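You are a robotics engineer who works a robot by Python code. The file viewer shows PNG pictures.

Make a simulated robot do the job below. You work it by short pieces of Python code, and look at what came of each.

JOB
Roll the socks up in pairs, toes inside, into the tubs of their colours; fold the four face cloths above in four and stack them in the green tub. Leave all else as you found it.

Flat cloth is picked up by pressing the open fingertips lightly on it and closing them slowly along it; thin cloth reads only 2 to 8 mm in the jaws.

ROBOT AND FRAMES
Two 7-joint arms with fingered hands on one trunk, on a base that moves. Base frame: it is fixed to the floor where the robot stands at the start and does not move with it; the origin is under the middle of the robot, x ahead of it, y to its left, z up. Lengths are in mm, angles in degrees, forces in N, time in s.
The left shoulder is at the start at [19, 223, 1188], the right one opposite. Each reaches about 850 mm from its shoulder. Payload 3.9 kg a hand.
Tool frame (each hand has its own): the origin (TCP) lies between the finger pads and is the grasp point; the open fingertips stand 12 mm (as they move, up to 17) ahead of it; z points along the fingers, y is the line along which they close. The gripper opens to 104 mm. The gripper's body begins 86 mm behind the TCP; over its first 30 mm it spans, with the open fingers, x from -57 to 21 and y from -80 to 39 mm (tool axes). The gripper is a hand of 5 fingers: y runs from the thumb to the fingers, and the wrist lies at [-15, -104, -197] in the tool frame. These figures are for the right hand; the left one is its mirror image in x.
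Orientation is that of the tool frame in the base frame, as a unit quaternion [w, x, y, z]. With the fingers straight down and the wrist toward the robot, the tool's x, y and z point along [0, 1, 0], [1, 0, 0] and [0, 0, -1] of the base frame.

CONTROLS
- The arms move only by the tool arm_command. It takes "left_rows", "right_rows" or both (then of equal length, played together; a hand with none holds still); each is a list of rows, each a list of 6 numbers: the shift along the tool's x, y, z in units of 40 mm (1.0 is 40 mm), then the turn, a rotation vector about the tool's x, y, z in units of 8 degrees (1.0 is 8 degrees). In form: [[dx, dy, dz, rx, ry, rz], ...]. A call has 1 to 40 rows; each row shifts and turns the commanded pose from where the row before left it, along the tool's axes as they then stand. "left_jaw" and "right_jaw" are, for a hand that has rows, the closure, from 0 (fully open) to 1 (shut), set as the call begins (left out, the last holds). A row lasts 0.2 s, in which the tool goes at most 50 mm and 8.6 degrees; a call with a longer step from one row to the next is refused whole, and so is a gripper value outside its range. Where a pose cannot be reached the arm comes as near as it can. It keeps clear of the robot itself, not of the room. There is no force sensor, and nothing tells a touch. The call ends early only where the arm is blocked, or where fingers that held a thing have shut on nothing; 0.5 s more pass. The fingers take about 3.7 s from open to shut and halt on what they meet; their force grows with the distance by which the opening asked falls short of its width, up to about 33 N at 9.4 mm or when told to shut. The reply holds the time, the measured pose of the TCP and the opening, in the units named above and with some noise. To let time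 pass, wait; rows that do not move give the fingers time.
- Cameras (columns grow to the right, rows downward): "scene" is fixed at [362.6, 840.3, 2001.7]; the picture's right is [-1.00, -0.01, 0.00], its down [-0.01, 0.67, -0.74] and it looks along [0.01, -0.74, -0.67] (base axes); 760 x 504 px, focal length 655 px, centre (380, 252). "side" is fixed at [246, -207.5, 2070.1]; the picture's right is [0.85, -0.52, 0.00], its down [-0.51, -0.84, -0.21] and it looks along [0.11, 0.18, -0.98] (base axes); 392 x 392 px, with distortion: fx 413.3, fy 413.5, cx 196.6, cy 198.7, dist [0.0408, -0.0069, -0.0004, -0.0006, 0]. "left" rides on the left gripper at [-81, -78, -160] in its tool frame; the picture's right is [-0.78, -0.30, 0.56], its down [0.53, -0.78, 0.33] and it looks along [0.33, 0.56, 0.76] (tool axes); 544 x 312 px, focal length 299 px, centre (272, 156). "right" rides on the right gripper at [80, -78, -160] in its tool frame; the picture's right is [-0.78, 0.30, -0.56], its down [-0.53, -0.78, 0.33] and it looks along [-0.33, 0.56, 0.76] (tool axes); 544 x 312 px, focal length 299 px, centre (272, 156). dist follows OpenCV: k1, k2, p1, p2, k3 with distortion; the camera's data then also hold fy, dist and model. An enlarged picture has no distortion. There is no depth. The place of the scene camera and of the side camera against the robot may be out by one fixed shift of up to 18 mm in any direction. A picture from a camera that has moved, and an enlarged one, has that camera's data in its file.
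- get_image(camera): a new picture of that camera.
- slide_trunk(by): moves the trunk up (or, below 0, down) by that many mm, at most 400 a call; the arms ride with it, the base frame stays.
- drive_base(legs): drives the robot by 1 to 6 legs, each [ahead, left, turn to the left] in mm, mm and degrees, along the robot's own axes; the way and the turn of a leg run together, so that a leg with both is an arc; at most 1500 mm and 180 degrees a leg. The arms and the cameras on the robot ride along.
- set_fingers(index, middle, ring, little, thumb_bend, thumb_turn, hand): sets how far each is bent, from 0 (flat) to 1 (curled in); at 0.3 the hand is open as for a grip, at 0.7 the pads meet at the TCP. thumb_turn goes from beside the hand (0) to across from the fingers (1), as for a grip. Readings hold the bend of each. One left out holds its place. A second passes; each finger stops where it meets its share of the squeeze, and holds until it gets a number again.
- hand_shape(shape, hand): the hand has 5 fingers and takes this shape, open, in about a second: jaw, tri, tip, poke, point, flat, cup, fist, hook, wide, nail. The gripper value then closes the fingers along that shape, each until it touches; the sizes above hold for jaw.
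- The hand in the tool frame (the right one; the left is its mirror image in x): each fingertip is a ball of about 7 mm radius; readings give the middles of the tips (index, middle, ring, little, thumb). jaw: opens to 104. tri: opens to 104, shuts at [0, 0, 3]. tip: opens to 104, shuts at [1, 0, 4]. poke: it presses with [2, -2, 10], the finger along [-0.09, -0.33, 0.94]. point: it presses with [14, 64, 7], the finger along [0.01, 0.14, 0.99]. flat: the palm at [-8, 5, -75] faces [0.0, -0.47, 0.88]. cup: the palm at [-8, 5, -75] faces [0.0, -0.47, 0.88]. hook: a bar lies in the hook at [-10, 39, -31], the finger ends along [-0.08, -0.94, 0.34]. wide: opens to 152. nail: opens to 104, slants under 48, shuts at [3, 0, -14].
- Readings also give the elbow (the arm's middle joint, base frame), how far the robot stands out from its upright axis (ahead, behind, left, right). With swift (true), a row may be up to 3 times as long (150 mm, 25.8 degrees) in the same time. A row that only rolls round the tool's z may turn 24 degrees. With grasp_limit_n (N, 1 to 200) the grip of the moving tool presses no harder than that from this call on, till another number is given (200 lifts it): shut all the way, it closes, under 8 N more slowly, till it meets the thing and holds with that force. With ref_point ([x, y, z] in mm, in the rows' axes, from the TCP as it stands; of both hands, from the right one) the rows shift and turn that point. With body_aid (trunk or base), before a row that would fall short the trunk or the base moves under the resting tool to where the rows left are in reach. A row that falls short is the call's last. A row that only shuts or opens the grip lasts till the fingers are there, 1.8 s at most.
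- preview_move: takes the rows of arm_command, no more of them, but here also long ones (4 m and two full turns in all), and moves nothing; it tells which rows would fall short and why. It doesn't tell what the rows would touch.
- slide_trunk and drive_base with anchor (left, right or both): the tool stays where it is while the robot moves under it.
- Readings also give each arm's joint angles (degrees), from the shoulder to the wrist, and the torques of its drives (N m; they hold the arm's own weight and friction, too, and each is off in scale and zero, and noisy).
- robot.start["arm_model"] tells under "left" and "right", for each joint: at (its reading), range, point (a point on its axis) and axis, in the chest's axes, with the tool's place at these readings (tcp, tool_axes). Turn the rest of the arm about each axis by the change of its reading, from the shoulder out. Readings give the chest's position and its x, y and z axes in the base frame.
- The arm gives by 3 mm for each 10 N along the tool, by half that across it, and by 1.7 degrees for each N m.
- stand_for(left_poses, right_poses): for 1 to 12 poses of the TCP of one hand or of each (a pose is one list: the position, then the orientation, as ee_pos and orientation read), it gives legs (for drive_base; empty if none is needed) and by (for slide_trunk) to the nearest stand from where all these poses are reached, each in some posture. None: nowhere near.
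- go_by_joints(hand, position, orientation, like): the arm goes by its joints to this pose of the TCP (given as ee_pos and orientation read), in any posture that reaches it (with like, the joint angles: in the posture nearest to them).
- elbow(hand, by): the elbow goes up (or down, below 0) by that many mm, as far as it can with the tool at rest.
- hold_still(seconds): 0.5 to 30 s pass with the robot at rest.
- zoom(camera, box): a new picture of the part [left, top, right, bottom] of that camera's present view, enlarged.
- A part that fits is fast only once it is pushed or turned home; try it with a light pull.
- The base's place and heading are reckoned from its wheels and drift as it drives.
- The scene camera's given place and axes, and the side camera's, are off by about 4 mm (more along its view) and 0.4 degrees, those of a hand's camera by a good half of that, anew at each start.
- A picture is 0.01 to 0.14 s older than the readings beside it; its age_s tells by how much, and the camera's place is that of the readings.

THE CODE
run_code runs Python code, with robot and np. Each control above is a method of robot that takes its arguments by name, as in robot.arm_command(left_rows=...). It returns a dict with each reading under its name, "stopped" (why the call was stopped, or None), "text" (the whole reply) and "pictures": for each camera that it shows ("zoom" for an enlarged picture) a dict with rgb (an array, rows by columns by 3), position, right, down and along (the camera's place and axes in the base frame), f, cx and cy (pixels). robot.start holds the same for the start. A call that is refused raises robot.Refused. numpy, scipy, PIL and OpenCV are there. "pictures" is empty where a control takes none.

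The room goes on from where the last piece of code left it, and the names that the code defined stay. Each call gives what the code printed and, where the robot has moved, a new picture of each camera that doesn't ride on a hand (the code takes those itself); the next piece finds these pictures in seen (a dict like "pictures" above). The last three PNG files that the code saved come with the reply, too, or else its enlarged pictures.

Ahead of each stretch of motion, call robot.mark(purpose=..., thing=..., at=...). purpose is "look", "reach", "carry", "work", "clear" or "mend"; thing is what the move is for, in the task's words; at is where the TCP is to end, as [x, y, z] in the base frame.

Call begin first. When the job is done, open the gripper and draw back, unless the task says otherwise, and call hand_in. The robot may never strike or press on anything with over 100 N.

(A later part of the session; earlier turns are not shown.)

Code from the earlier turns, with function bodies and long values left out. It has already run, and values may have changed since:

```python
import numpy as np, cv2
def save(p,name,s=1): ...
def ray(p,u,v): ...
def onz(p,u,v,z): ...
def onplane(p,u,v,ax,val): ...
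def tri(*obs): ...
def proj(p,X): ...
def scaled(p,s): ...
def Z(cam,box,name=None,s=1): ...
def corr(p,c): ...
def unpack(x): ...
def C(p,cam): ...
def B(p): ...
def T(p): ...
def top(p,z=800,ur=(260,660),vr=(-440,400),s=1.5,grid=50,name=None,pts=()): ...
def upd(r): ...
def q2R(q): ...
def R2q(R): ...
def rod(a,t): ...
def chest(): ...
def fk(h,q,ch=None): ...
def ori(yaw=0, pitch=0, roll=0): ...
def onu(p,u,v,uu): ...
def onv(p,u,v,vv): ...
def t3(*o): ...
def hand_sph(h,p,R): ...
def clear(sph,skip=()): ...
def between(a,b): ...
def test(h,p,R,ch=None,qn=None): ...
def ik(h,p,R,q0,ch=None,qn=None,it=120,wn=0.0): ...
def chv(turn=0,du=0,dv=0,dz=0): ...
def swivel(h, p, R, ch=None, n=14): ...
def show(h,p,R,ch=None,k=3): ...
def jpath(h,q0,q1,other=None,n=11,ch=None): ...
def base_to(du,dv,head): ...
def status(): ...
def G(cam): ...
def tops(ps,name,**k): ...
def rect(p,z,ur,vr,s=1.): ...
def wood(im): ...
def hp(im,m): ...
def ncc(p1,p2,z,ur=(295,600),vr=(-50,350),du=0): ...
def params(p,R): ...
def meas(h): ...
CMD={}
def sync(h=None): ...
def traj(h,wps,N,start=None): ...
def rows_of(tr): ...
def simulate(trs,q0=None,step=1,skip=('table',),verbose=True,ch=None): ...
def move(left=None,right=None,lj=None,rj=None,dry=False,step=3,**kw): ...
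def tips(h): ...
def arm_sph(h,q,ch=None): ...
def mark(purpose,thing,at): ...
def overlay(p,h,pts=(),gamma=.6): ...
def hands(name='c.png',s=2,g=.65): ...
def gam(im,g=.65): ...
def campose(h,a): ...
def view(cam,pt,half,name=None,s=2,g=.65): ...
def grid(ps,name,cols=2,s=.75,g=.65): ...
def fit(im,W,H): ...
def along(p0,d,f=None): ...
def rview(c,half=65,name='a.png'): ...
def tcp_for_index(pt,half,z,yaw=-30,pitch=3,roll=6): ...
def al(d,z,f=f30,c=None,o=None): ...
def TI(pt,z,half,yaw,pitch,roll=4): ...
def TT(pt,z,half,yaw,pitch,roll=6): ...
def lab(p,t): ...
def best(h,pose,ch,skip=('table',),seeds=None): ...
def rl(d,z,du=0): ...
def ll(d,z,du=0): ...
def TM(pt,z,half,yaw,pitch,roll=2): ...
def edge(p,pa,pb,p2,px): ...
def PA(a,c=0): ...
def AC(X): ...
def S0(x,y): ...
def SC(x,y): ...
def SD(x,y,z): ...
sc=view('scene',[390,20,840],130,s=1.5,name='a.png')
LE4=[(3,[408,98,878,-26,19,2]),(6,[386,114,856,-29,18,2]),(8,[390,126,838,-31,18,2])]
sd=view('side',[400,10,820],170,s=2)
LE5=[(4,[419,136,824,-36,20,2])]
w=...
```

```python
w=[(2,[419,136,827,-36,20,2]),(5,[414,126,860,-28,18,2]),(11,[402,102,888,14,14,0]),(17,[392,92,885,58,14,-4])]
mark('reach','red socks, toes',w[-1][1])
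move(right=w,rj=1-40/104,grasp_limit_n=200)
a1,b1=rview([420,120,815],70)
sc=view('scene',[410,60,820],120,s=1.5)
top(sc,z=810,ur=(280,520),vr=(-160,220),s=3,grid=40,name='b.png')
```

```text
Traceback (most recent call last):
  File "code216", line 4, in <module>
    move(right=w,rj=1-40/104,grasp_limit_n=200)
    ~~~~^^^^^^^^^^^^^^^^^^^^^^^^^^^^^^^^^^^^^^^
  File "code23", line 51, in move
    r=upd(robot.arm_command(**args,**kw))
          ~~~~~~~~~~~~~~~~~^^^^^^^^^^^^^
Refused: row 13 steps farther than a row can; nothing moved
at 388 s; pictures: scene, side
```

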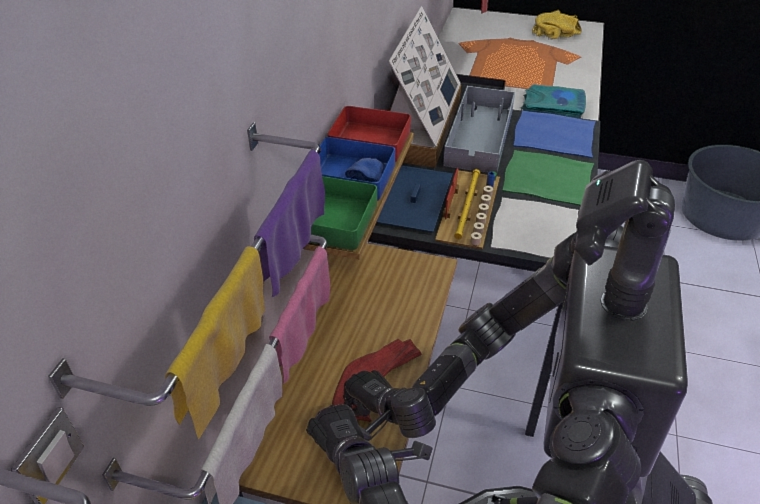

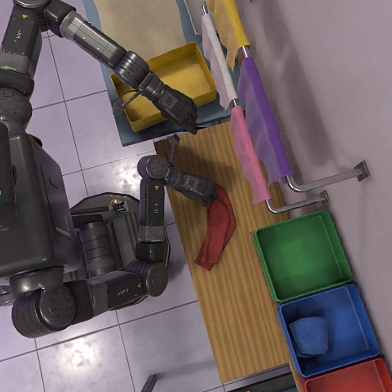

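```python
w=[(2,[419,136,827,-36,20,2]),(5,[414,126,860,-28,18,2]),(11,[402,102,888,14,14,0]),(18,[392,92,885,58,14,-4])]
move(right=w,rj=1-40/104,grasp_limit_n=200)
a1,b1=rview([420,120,815],70)
sc=view('scene',[410,60,820],120,s=1.5)
top(sc,z=810,ur=(280,520),vr=(-160,220),s=3,grid=40,name='b.png')
```

```text
right at [391.8  93.6 884.8  58.1  13.9  -4. ] off [-0.2  1.6 -0.2  0.1 -0.1  0. ] gap 38.2 elb [ 180. -306. 1040.]
at 393 s; pictures: scene, side, a.png, b.png
```

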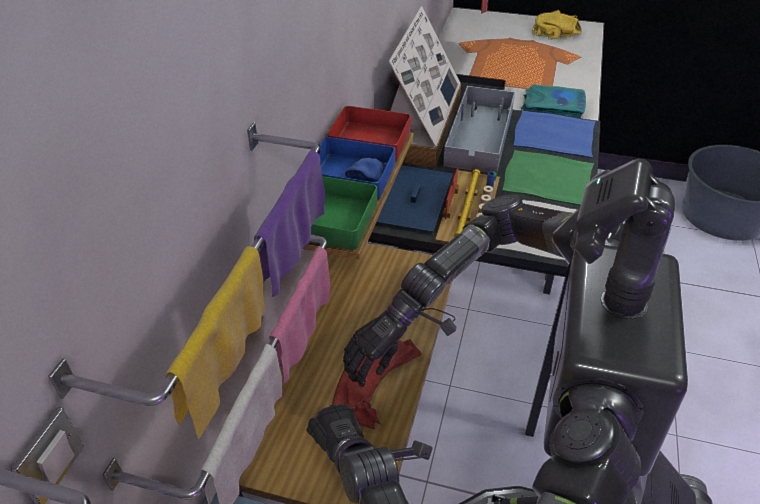

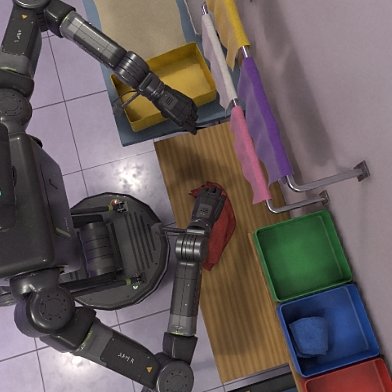

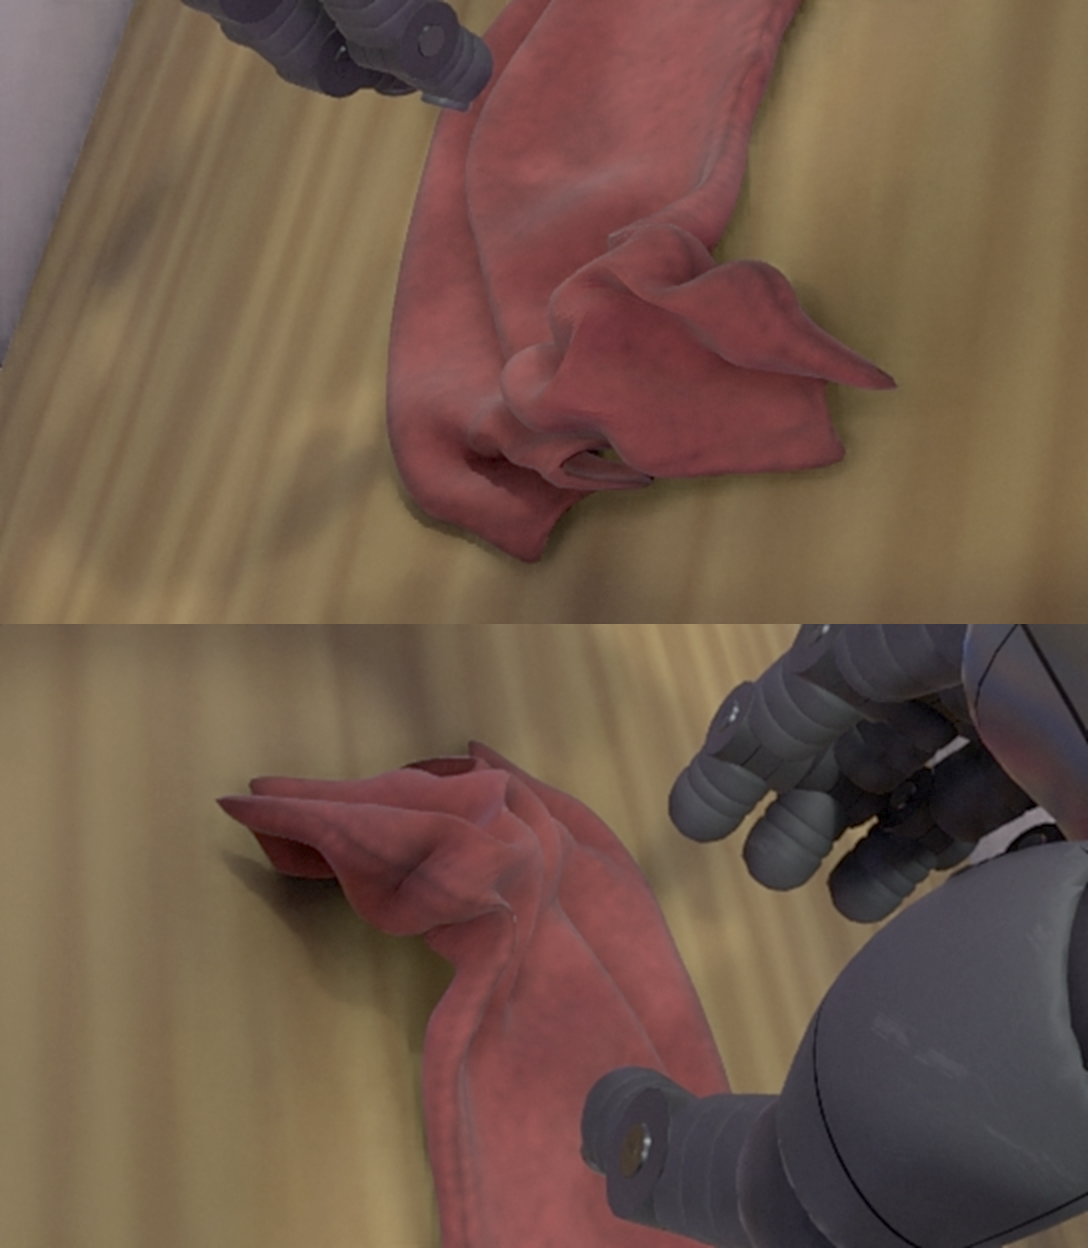

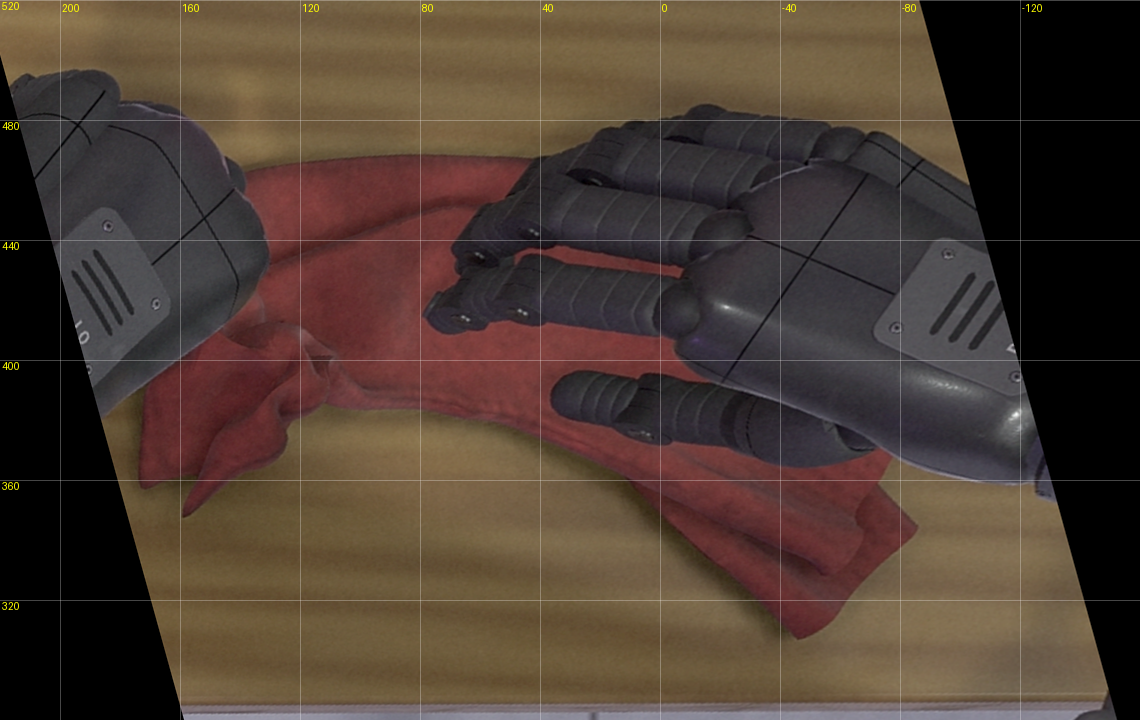

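```python
for n,pa,pb in [('B tip1',(895,383),(218,800)),('B tip2',(843,460),(252,785)),('A tip outer',(537,560),(472,743)),('A tip inner',(652,482),(405,765)),('bump',(765,265),(385,930)),('ridge',(680,228),(510,910)),('bulb',(515,360),(510,775)),('hump',(600,270),(520,850))]:
    print(n,t3((a1,)+pa,(b1,pb[0],pb[1]-624)))
tops([a1,b1],'a.png',z=808,ur=(330,490),vr=(60,220),s=4.5,grid=20)
print(tips('left'),tips('right'))
```

```text
B tip1 (array([350., 151., 811.]), [0.4, 0.4])
B tip2 (array([362., 160., 802.]), [0.6, 0.6])
A tip outer (array([420., 176., 803.]), [0.8, 0.8])
A tip inner (array([394., 164., 809.]), [1.2, 1.2])
bump (array([375., 121., 818.]), [2.5, 2.5])
ridge (array([389., 118., 834.]), [6.3, 6.3])
bulb (array([407., 150., 836.]), [3.0, 3.0])
hump (array([397., 130., 838.]), [2.1, 2.1])
[[ 410.4  284.2  970.8]
 [ 384.9  322.9 1008.2]
 [ 394.5  337.1 1017.2]
 [ 399.6  344.5 1024.1]
 [ 381.6  326.3  952.4]] [[401.3 119.7 886.6]
 [415.4 110.7 888.9]
 [429.  101.8 893.1]
 [440.5  93.3 906.7]
 [376.8  70.  875. ]]
at 393 s; pictures: a.png
```

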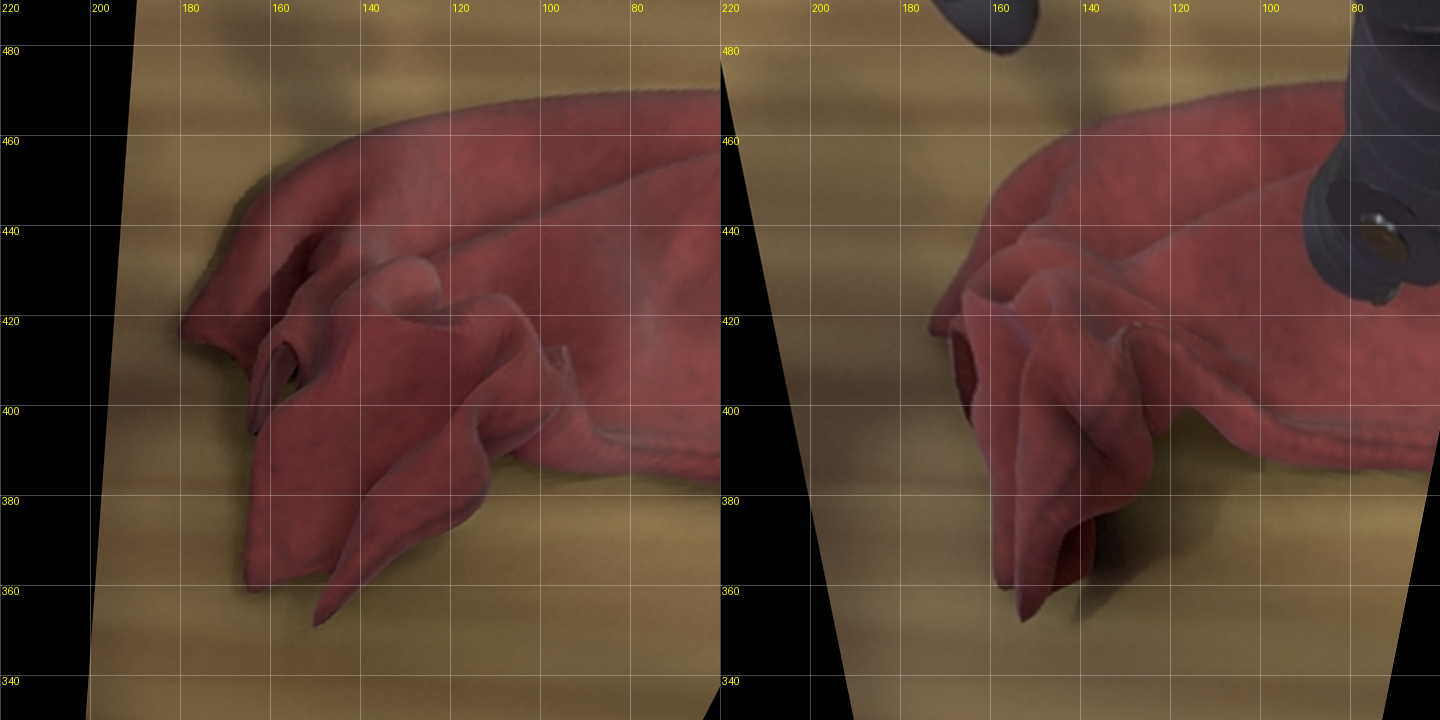

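```python
pinR=TT([420,40],811.5,8,62,38,-4);print(np.round(pinR,1))
wr=[(4,[408,58,858,60,28,-4]),(7,list(np.array(pinR)+[0,0,14,0,0,0])),(9,pinR)]
gl=[371,143,818.5,-106,14,0]
wl=[(5,[382,235,915,-80,18,4]),(10,[372,160,862,-103,15,0]),(13,gl)]
trs=move(left=wl,right=wr,dry=True,step=2)
CM={h:CMD[h].copy() for h in CMD}
q=simulate(trs,verbose=False)
simulate({'left':traj('left',[(3,[398,172,828,-106,16,0]),(6,[426,186,822,-106,16,0])],6,start=gl),'right':traj('right',[(1,pinR)],6,start=pinR)},q0=q,step=3)
```

```text
[421.8  43.9 818.9  62.   38.   -4. ]
max step 23.0 6.9
 0 l [ 59  72 -68 127  66 -31   2] e0 [(42, 'lowcloth', 'lit'), (73, 'tray', 'thm')] | r [ 53  45 -70 118  48 -44  14] e0 [(71, 'lowcloth', 'kn'), (90, 'shelf', 'flange')] | (142, 'fm', 'fm')
 2 l [ 60  69 -71 123  77 -31 -11] e0 [(45, 'lowcloth', 'lit'), (70, 'tray', 'thm')] | r [ 49  49 -70 117  49 -34   9] e0 [(76, 'lowcloth', 'kn'), (94, 'shelf', 'flange')] | (139, 'fm', 'fm')
 4 l [ 61  61 -73 116  96 -35 -35] e0 [(58, 'lowcloth', 'kn'), (78, 'tray', 'thm')] | r [ 49  54 -76 111  58 -14  -3] e0 [(87, 'lowcloth', 'kn'), (112, 'shelf', 'heel')] | (126, 'fm', 'fm')
 6 l [ 60  53 -73 108 105 -43 -49] e0 [(64, 'lowcloth', 'palm'), (101, 'tray', 'thm')] | r [  69   54 -108  103   67   15   -5] e0 [(101, 'lowcloth', 'kn'), (136, 'shelf', 'heel')] | (114, 'fm', 'fm')
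 8 l [ 61  43 -74  99 110 -52 -59] e0 [(45, 'lowcloth', 'wrist'), (104, 'tray', 'elb')] | r [  69   52 -112   99   64   21   -1] e0 [(117, 'lowcloth', 'kn'), (152, 'shelf', 'fore')] | (81, 'fm', 'fm')
10 l [ 61  36 -76  92 111 -56 -65] e0 [(27, 'lowcloth', 'wrist'), (91, 'tray', 'fore')] | r [  68   51 -112   98   63   21   -1] e0 [(122, 'lowcloth', 'kn'), (154, 'shelf', 'fore')] | (49, 'lit', 'fm')
12 l [ 59  32 -77  87 110 -57 -69] e0 [(27, 'lowcloth', 'wrist'), (68, 'tray', 'fore')] | r [  68   51 -112   98   63   21   -1] e0 [(122, 'lowcloth', 'kn'), (154, 'shelf', 'fore')] | (22, 'lit', 'fm')
13 l [ 59  31 -78  86 110 -57 -70] e0 [(30, 'lowcloth', 'wrist'), (62, 'tray', 'fore')] | r [  68   51 -112   98   63   21   -1] e0 [(122, 'lowcloth', 'kn'), (154, 'shelf', 'fore')] | (19, 'lit', 'fm')
every row is in reach
left fingertips at the last pose, as now bent (base frame): [[382.0, 19.0, 821.0], [412.0, 49.0, 863.0], [428.0, 45.0, 870.0], [439.0, 42.0, 876.0], [409.0, 63.0, 809.0]]
right fingertips at the last pose, as now bent (base frame): [[431.0, -46.0, 831.0], [443.0, -58.0, 832.0], [453.0, -71.0, 837.0], [459.0, -85.0, 848.0], [405.0, -83.0, 799.0]]
 0 l [ 59  31 -78  86 110 -57 -70] e0 [(30, 'lowcloth', 'wrist'), (62, 'tray', 'fore')] | r [  68   51 -112   98   63   21   -1] e0 [(122, 'lowcloth', 'kn'), (154, 'shelf', 'fore')] | (19, 'lit', 'fm')
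 3 l [ 59  32 -74  80 115 -62 -77] e0 [(3, 'lowcloth', 'wrist'), (60, 'tray', 'fore')] | r [  68   51 -112   98   63   21   -1] e0 [(122, 'lowcloth', 'kn'), (154, 'shelf', 'fore')] | (45, 'lit', 'fm')
 6 l [ 60  30 -73  71 117 -66 -83] e0 [(-8, 'lowcloth', 'wrist'), (54, 'tray', 'fore')] | r [  68   51 -112   98   63   21   -1] e0 [(122, 'lowcloth', 'kn'), (154, 'shelf', 'fore')] | (62, 'fm', 'fm')
at 393 s; pictures: scene, side
```

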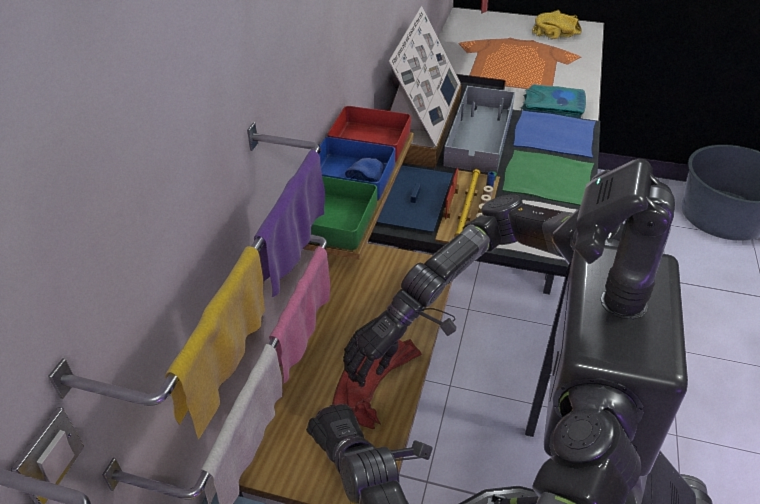

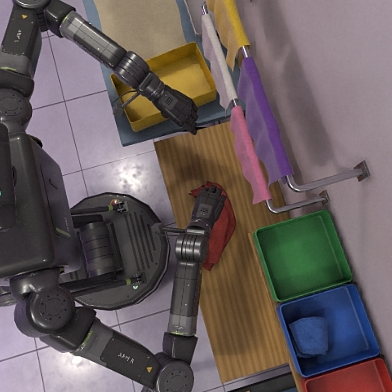

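```python
pinR=TT([408,12],812,8,55,20,-2);print(np.round(pinR,1))
wr=[(4,[402,42,868,56,17,-3]),(8,list(np.array(pinR)+[0,0,16,0,0,0])),(11,pinR)]
gl=[371,143,818.5,-98,14,10]
wl=[(5,[382,235,915,-78,18,9]),(10,[372,160,862,-96,15,10]),(13,gl)]
trs=move(left=wl,right=wr,dry=True,step=2)
q=simulate(trs,verbose=False)
simulate({'left':traj('left',[(3,[398,172,828,-98,16,12]),(6,[424,186,822,-98,16,14])],6,start=gl),'right':traj('right',[(1,pinR)],6,start=pinR)},q0=q,step=3)
Rm=T(ori(*gl[3:]).T).T
print('left tips',[(np.array(gl[:3])+Rm@np.array([0,s*26,3.5])).round(1) for s in(1,-1)])
```

```text
[411.6  17.3 817.7  55.   20.   -2. ]
max step 23.0 5.8
 0 l [ 59  72 -68 127  66 -31   2] e0 [(42, 'lowcloth', 'lit'), (73, 'tray', 'thm')] | r [ 53  45 -70 118  48 -44  14] e0 [(71, 'lowcloth', 'kn'), (90, 'shelf', 'flange')] | (142, 'fm', 'fm')
 2 l [ 59  69 -70 125  73 -31  -8] e0 [(46, 'lowcloth', 'lit'), (71, 'tray', 'thm')] | r [ 52  49 -70 118  50 -40  12] e0 [(73, 'lowcloth', 'kn'), (87, 'shelf', 'flange')] | (142, 'fm', 'fm')
 4 l [ 60  62 -74 119  86 -32 -27] e0 [(60, 'lowcloth', 'lit'), (79, 'tray', 'thm')] | r [ 50  54 -71 116  54 -33   7] e0 [(78, 'lowcloth', 'kn'), (91, 'shelf', 'heel')] | (132, 'fm', 'fm')
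 6 l [ 60  55 -75 114  92 -35 -39] e0 [(72, 'lowcloth', 'kn'), (102, 'tray', 'thm')] | r [ 49  56 -72 113  58 -26   2] e0 [(90, 'lowcloth', 'kn'), (100, 'shelf', 'wrist')] | (121, 'fm', 'fm')
 8 l [ 60  48 -76 109  96 -39 -48] e0 [(80, 'lowcloth', 'palm'), (105, 'tray', 'fore')] | r [ 48  56 -74 110  61 -21  -2] e0 [(105, 'lowcloth', 'kn'), (109, 'shelf', 'wrist')] | (98, 'fm', 'fm')
10 l [ 59  43 -78 105  96 -40 -53] e0 [(80, 'lowcloth', 'wrist'), (90, 'tray', 'fore')] | r [ 47  55 -75 108  60 -19  -3] e0 [(117, 'lowcloth', 'kn'), (117, 'shelf', 'wrist')] | (72, 'fm', 'fm')
12 l [ 57  39 -80 100  95 -39 -57] e0 [(64, 'tray', 'fore'), (79, 'lowcloth', 'wrist')] | r [ 47  55 -75 108  60 -19  -3] e0 [(119, 'shelf', 'wrist'), (120, 'lowcloth', 'kn')] | (46, 'lit', 'fm')
13 l [ 56  38 -80  99  95 -39 -58] e0 [(58, 'tray', 'fore'), (80, 'lowcloth', 'wrist')] | r [ 47  55 -75 108  60 -19  -3] e0 [(119, 'shelf', 'wrist'), (120, 'lowcloth', 'kn')] | (41, 'lit', 'fm')
every row is in reach
left fingertips at the last pose, as now bent (base frame): [[386.0, 17.0, 821.0], [403.0, 55.0, 864.0], [418.0, 54.0, 873.0], [428.0, 53.0, 881.0], [407.0, 64.0, 809.0]]
right fingertips at the last pose, as now bent (base frame): [[419.0, -69.0, 822.0], [429.0, -82.0, 823.0], [439.0, -95.0, 828.0], [447.0, -107.0, 840.0], [382.0, -107.0, 805.0]]
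 0 l [ 56  38 -80  99  95 -39 -58] e0 [(58, 'tray', 'fore'), (80, 'lowcloth', 'wrist')] | r [ 47  55 -75 108  60 -19  -3] e0 [(119, 'shelf', 'wrist'), (120, 'lowcloth', 'kn')] | (41, 'lit', 'fm')
 3 l [ 55  41 -76  96 103 -41 -69] e0 [(55, 'tray', 'fore'), (59, 'lowcloth', 'wrist')] | r [ 47  55 -75 108  60 -19  -3] e0 [(119, 'shelf', 'wrist'), (120, 'lowcloth', 'kn')] | (67, 'fm', 'fm')
 6 l [ 54  40 -73  90 107 -43 -75] e0 [(44, 'lowcloth', 'wrist'), (46, 'tray', 'fore')] | r [ 47  55 -75 108  60 -19  -3] e0 [(119, 'shelf', 'wrist'), (120, 'lowcloth', 'kn')] | (80, 'fm', 'fm')
left tips [array([368. , 117.1, 821.4]), array([375. , 167.1, 808.9])]
at 393 s; pictures: scene, side
```

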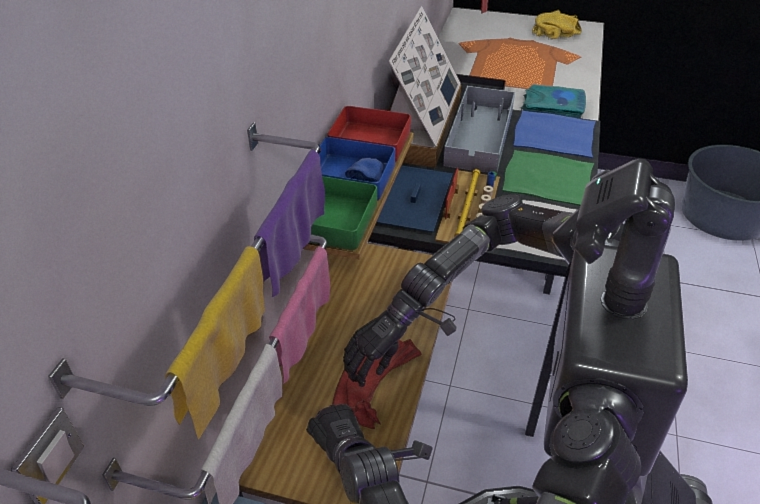

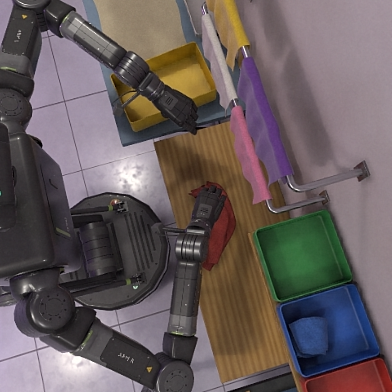

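```python
pinR=TT([406,8],812,12,55,15,-2)
wr=[(4,[402,42,868,56,15,-3]),(8,list(np.array(pinR)+[0,0,16,0,0,0])),(11,pinR)]
gl=[371,143,817.5,-98,10,10]
wl=[(5,[382,235,915,-78,17,9]),(10,[372,160,862,-96,12,10]),(13,gl)]
mark('reach','upper red toe',gl)
move(left=wl,right=wr,rj=0.9,grasp_limit_n=200)
a0,b0=rview([385,140,820],55)
```

```text
left at [370.7 144.2 817.3 -97.9  10.1   9.9] off [-0.3  1.2 -0.2  0.1  0.1 -0.1] gap 37.9 elb [ 217.  541. 1038.]
right at [412.7  16.9 818.3  55.2  15.   -2.4] off [ 0.6  0.   0.1  0.2 -0.  -0.4] gap 10.6 elb [ 142. -340. 1046.]
at 397 s; pictures: scene, side, a.png
```

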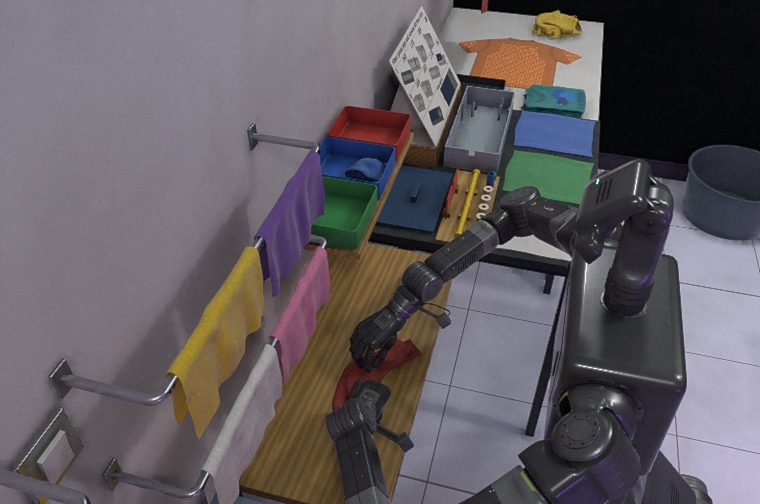

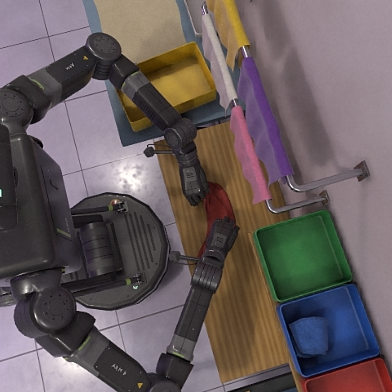

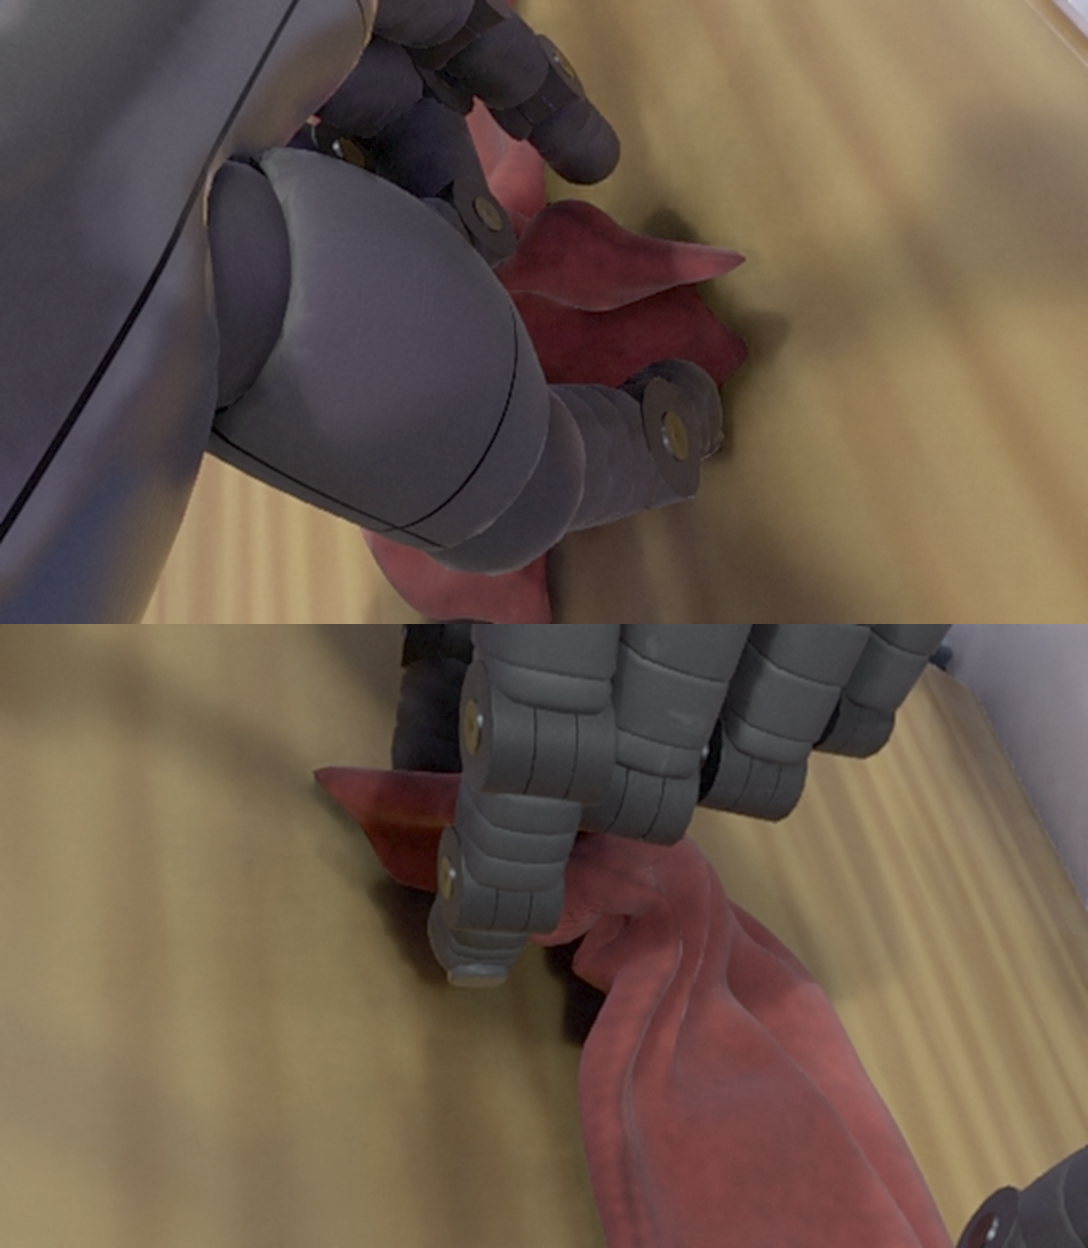

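```python
move(left=[(11,[371,144,814,-98,8,10])],lj=1,grasp_limit_n=7)
wl=[(3,[386,168,828,-98,13,12]),(6,[412,186,828,-100,16,14]),(8,[424,190,822,-100,17,14])]
mark('work','upper red toe',wl[-1][1])
move(left=wl,grasp_limit_n=7)
a1,b1=rview([415,150,820],65)
sd=view('side',[410,100,820],120,s=2)
im=top(sd,z=809,ur=(320,500),vr=(-20,240),s=4,grid=20,name='b.png')
```

```text
left at [371.3 145.7 815.1 -97.9   7.8  10.1] off [ 0.3  1.7  1.1  0.1 -0.2  0.1] gap 0.0 elb [ 221.  538. 1041.]
left at [ 424.4  191.1  822.  -100.1   16.9   14. ] off [ 0.4  1.1  0.  -0.1 -0.1  0. ] gap 0.0 elb [ 198.  554. 1029.]
at 403 s; pictures: scene, side, a.png, b.png
```

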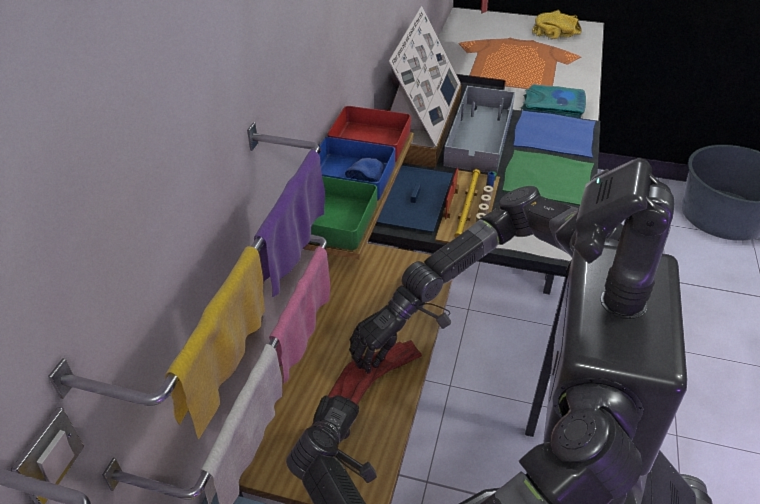

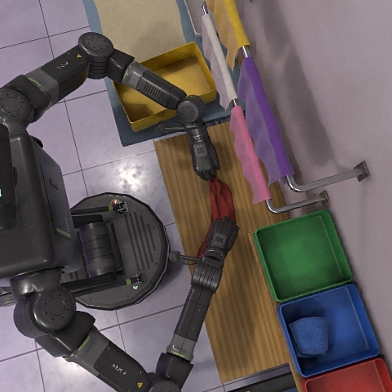

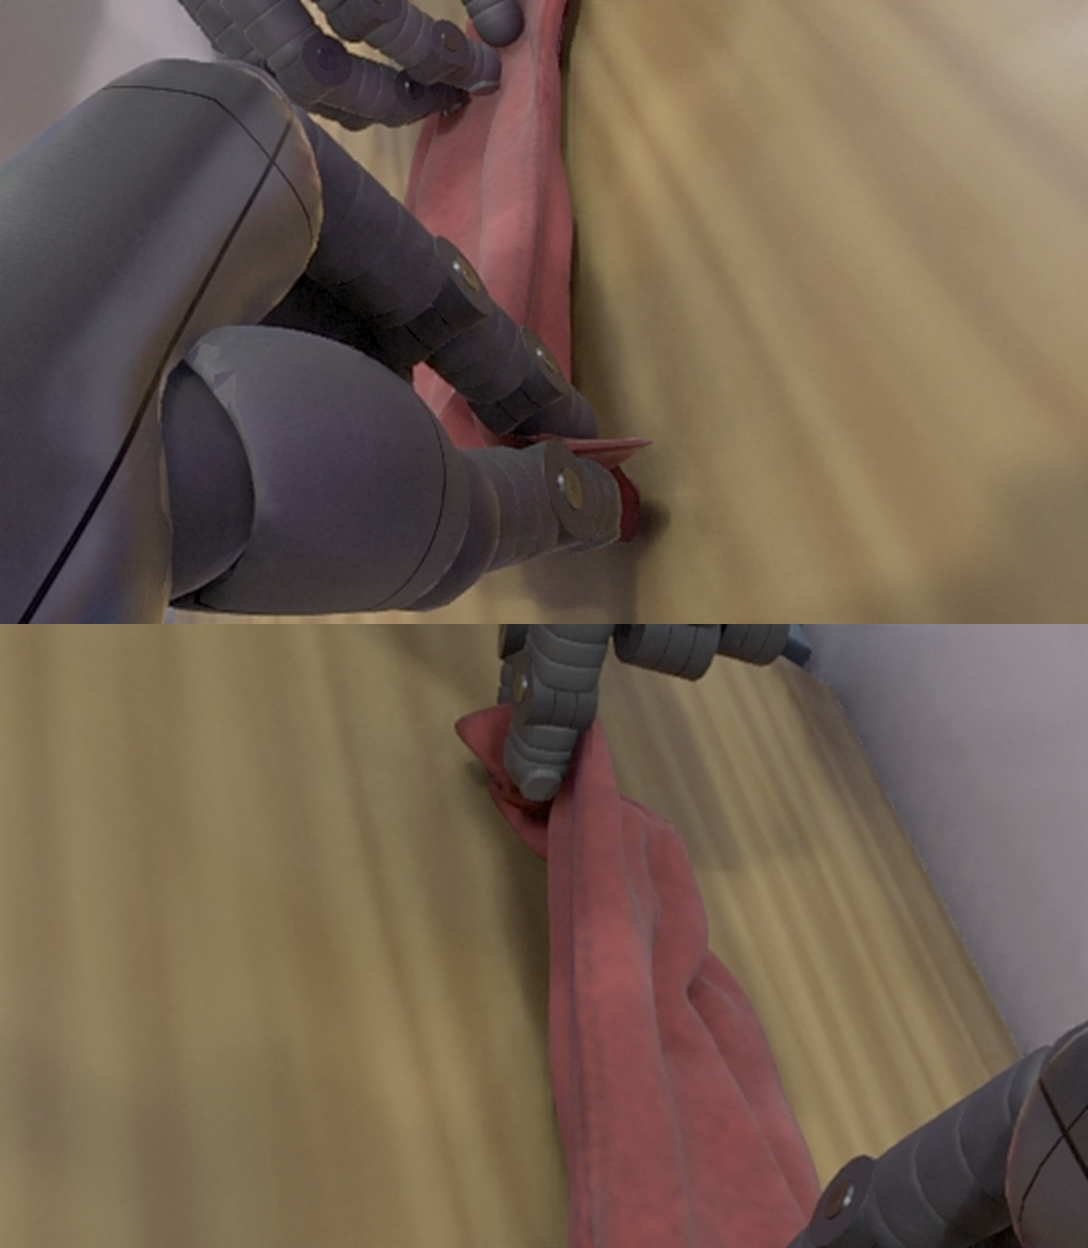

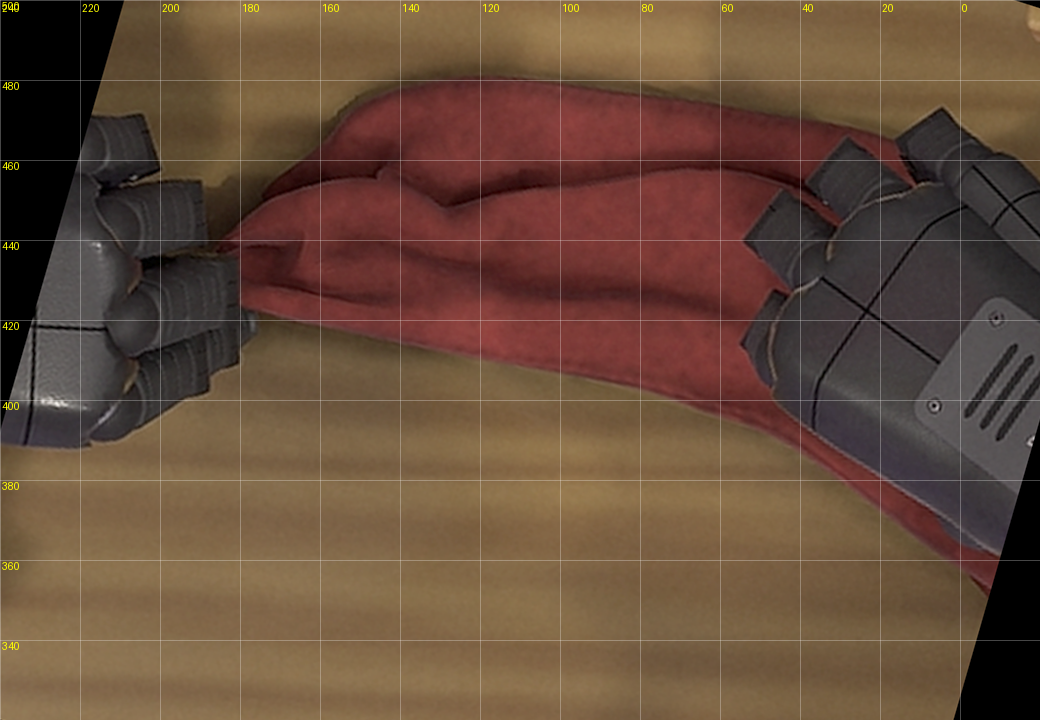

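```python
for pl in ([350,255,905,-25,22,5],[360,270,915,-30,20,5],[345,250,900,-35,22,5]):
    wl=[(2,[434,189,824,-100,17,14]),(5,[432,194,826,-100,17,14]),(8,[415,222,868,-88,18,12]),(18,pl)]
    trs={'left':traj('left',wl,18),'right':traj('right',[(1,CMD['right'])],18)}
    print(pl);simulate(trs,step=6)
    cp=campose('left',np.array(pl,float)); print('cam',T(cp['position']).round(),'px',proj(cp,B([435,150,820])).round(),proj(cp,B([420,30,820])).round(),proj(cp,B([370,-30,820])).round())
```

```text
[350, 255, 905, -25, 22, 5]
 0 l [ 53  40 -71  89 109 -46 -80] e0 [(40, 'lowcloth', 'wrist'), (41, 'tray', 'cam')] | r [ 48  54 -74 108  59 -27  -1] e0 [(103, 'shelf', 'wrist'), (115, 'lowcloth', 'palm')] | (82, 'fm', 'fm')
 6 l [ 54  42 -70  90 110 -45 -77] e0 [(34, 'lowcloth', 'wrist'), (44, 'tray', 'cam')] | r [ 48  54 -74 108  59 -27  -1] e0 [(103, 'shelf', 'wrist'), (115, 'lowcloth', 'palm')] | (96, 'fm', 'fm')
12 l [ 47  59 -68 124  45 -31  10] e0 [(80, 'lowcloth', 'lit'), (83, 'tray', 'flange')] | r [ 48  54 -74 108  59 -27  -1] e0 [(103, 'shelf', 'wrist'), (115, 'lowcloth', 'palm')] | (154, 'fm', 'fm')
18 l [ 25  51 -54 141   2 -67  51] e0 [(103, 'lowcloth', 'lit'), (103, 'tray', 'thm')] | r [ 48  54 -74 108  59 -27  -1] e0 [(103, 'shelf', 'wrist'), (115, 'lowcloth', 'palm')] | (188, 'fm', 'fm')
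cam [ 193.  224. 1017.] px [741. 263.] [922.  78.] [1132.  -41.]
[360, 270, 915, -30, 20, 5]
 0 l [ 53  40 -71  89 109 -46 -80] e0 [(40, 'lowcloth', 'wrist'), (41, 'tray', 'cam')] | r [ 48  54 -74 108  59 -27  -1] e0 [(103, 'shelf', 'wrist'), (115, 'lowcloth', 'palm')] | (82, 'fm', 'fm')
 6 l [ 54  42 -71  90 110 -45 -77] e0 [(34, 'lowcloth', 'wrist'), (44, 'tray', 'cam')] | r [ 48  54 -74 108  59 -27  -1] e0 [(103, 'shelf', 'wrist'), (115, 'lowcloth', 'palm')] | (96, 'fm', 'fm')
12 l [ 51  61 -71 123  53 -30   4] e0 [(73, 'lowcloth', 'lit'), (80, 'tray', 'thm')] | r [ 48  54 -74 108  59 -27  -1] e0 [(103, 'shelf', 'wrist'), (115, 'lowcloth', 'palm')] | (161, 'fm', 'fm')
18 l [ 33  58 -56 139  14 -59  49] e0 [(85, 'tray', 'thm'), (87, 'lowcloth', 'lit')] | r [ 48  54 -74 108  59 -27  -1] e0 [(103, 'shelf', 'wrist'), (115, 'lowcloth', 'palm')] | (200, 'fm', 'fm')
cam [ 204.  251. 1032.] px [754. 254.] [914.  69.] [1103.  -50.]
[345, 250, 900, -35, 22, 5]
 0 l [ 53  40 -71  89 109 -46 -80] e0 [(40, 'lowcloth', 'wrist'), (41, 'tray', 'cam')] | r [ 48  54 -74 108  59 -27  -1] e0 [(103, 'shelf', 'wrist'), (115, 'lowcloth', 'palm')] | (82, 'fm', 'fm')
 6 l [ 54  42 -71  90 110 -45 -77] e0 [(34, 'lowcloth', 'wrist'), (44, 'tray', 'cam')] | r [ 48  54 -74 108  59 -27  -1] e0 [(103, 'shelf', 'wrist'), (115, 'lowcloth', 'palm')] | (97, 'fm', 'fm')
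12 l [ 50  60 -71 122  53 -28   2] e0 [(80, 'tray', 'flange'), (83, 'lowcloth', 'kn')] | r [ 48  54 -74 108  59 -27  -1] e0 [(103, 'shelf', 'wrist'), (115, 'lowcloth', 'palm')] | (151, 'fm', 'fm')
18 l [ 26  56 -54 139  10 -54  45] e0 [(96, 'tray', 'flange'), (107, 'lowcloth', 'lit')] | r [ 48  54 -74 108  59 -27  -1] e0 [(103, 'shelf', 'wrist'), (115, 'lowcloth', 'palm')] | (181, 'fm', 'fm')
cam [ 185.  247. 1012.] px [684. 280.] [822. 104.] [976.  -5.]
at 403 s; pictures: none, as the robot has not moved
```

```python
move(left=[(2,[434,189,822,-100,17,14])],grasp_limit_n=7)
wl=[(3,[433,194,826,-100,17,14]),(6,[415,224,868,-88,18,12]),(15,[345,245,895,-35,22,5])]
wr=[(4,CMD['right']),(7,[414,30,848,60,13,-3]),(12,[424,112,862,80,9,-6]),(15,[426,135,856,85,8,-6])]
trs=move(left=wl,right=wr,dry=True,step=3)
```

```text
left at [ 434.5  190.2  821.8 -100.1   16.9   14. ] off [ 0.5  1.2 -0.2 -0.1 -0.1  0. ] gap 0.0 elb [ 203.  547. 1028.]
max step 23.6 7.6
 0 l [ 54  38 -70  86 110 -47 -81] e0 [(31, 'lowcloth', 'wrist'), (42, 'tray', 'cam')] | r [ 48  54 -74 108  59 -27  -1] e0 [(103, 'shelf', 'wrist'), (115, 'lowcloth', 'palm')] | (82, 'fm', 'fm')
 3 l [ 54  39 -70  87 110 -47 -81] e0 [(30, 'lowcloth', 'wrist'), (40, 'tray', 'cam')] | r [ 48  54 -74 108  59 -27  -1] e0 [(103, 'shelf', 'wrist'), (115, 'lowcloth', 'palm')] | (87, 'fm', 'fm')
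 6 l [ 55  50 -72 102 104 -38 -61] e0 [(59, 'lowcloth', 'palm'), (67, 'tray', 'flange')] | r [ 52  53 -74 109  63 -31  -4] e0 [(84, 'shelf', 'wrist'), (95, 'lowcloth', 'palm')] | (112, 'fm', 'fm')
 9 l [ 54  58 -75 118  65 -26 -11] e0 [(76, 'tray', 'flange'), (80, 'lowcloth', 'kn')] | r [ 59  47 -77 107  73 -37 -15] e0 [(50, 'shelf', 'wrist'), (64, 'lowcloth', 'palm')] | (88, 'fm', 'fm')
12 l [ 33  58 -58 133  22 -43  33] e0 [(87, 'tray', 'flange'), (98, 'lowcloth', 'lit')] | r [ 64  37 -79  99  82 -43 -28] e0 [(22, 'shelf', 'wrist'), (39, 'tubs', 'wrist')] | (61, 'fm', 'fm')
15 l [ 25  54 -54 138   9 -54  44] e0 [(95, 'tray', 'flange'), (109, 'lowcloth', 'lit')] | r [ 64  33 -79  95  85 -45 -35] e0 [(28, 'shelf', 'wrist'), (39, 'lowcloth', 'wrist')] | (58, 'fm', 'kn')
every row is in reach
left fingertips at the last pose, as now bent (base frame): [[403.0, 138.0, 893.0], [385.0, 168.0, 949.0], [394.0, 181.0, 956.0], [401.0, 191.0, 962.0], [395.0, 150.0, 888.0]]
right fingertips at the last pose, as now bent (base frame): [[446.0, 33.0, 852.0], [461.0, 27.0, 854.0], [476.0, 21.0, 860.0], [490.0, 16.0, 874.0], [443.0, 7.0, 851.0]]
at 404 s; pictures: scene, side
```

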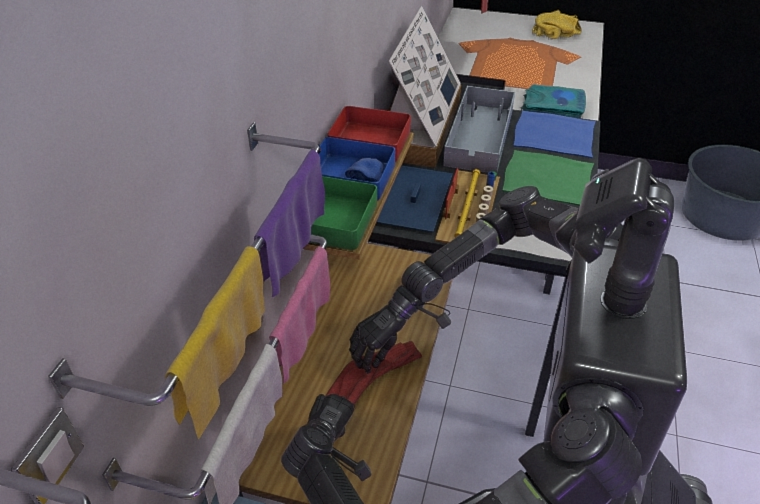

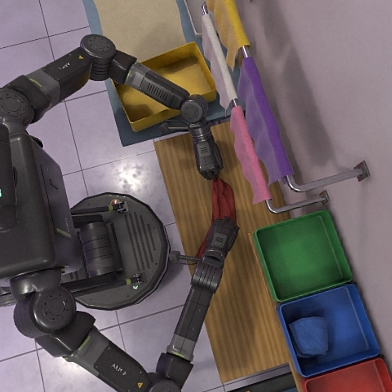

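```python
wr=[(1,list(CMD['right']+[0,0,3,0,0,0])),(4,[414,24,848,58,12,-3]),(11,[424,112,856,79,10,-9]),(15,[427,135,856,85,8,-9])]
mark('reach','red socks, toes',wr[-1][1])
move(left=wl,right=wr,lj=1-30/104,rj=1-52/104,grasp_limit_n=200)
a1,b1=rview([437,150,820],60)
tops([a1,b1],'b.png',z=809,ur=(360,520),vr=(70,230),s=4.5,grid=20)
```

```text
left at [345.5 246.7 894.8 -35.1  22.    5. ] off [ 0.5  1.7 -0.2 -0.1  0.   0. ] gap 30.0 elb [  83.  619. 1010.]
right at [426.9 136.5 854.9  85.2   8.1  -9.2] off [-0.1  1.5 -1.1  0.2  0.1 -0.2] gap 51.6 elb [ 240. -251. 1057.]
at 408 s; pictures: scene, side, a.png, b.png
```

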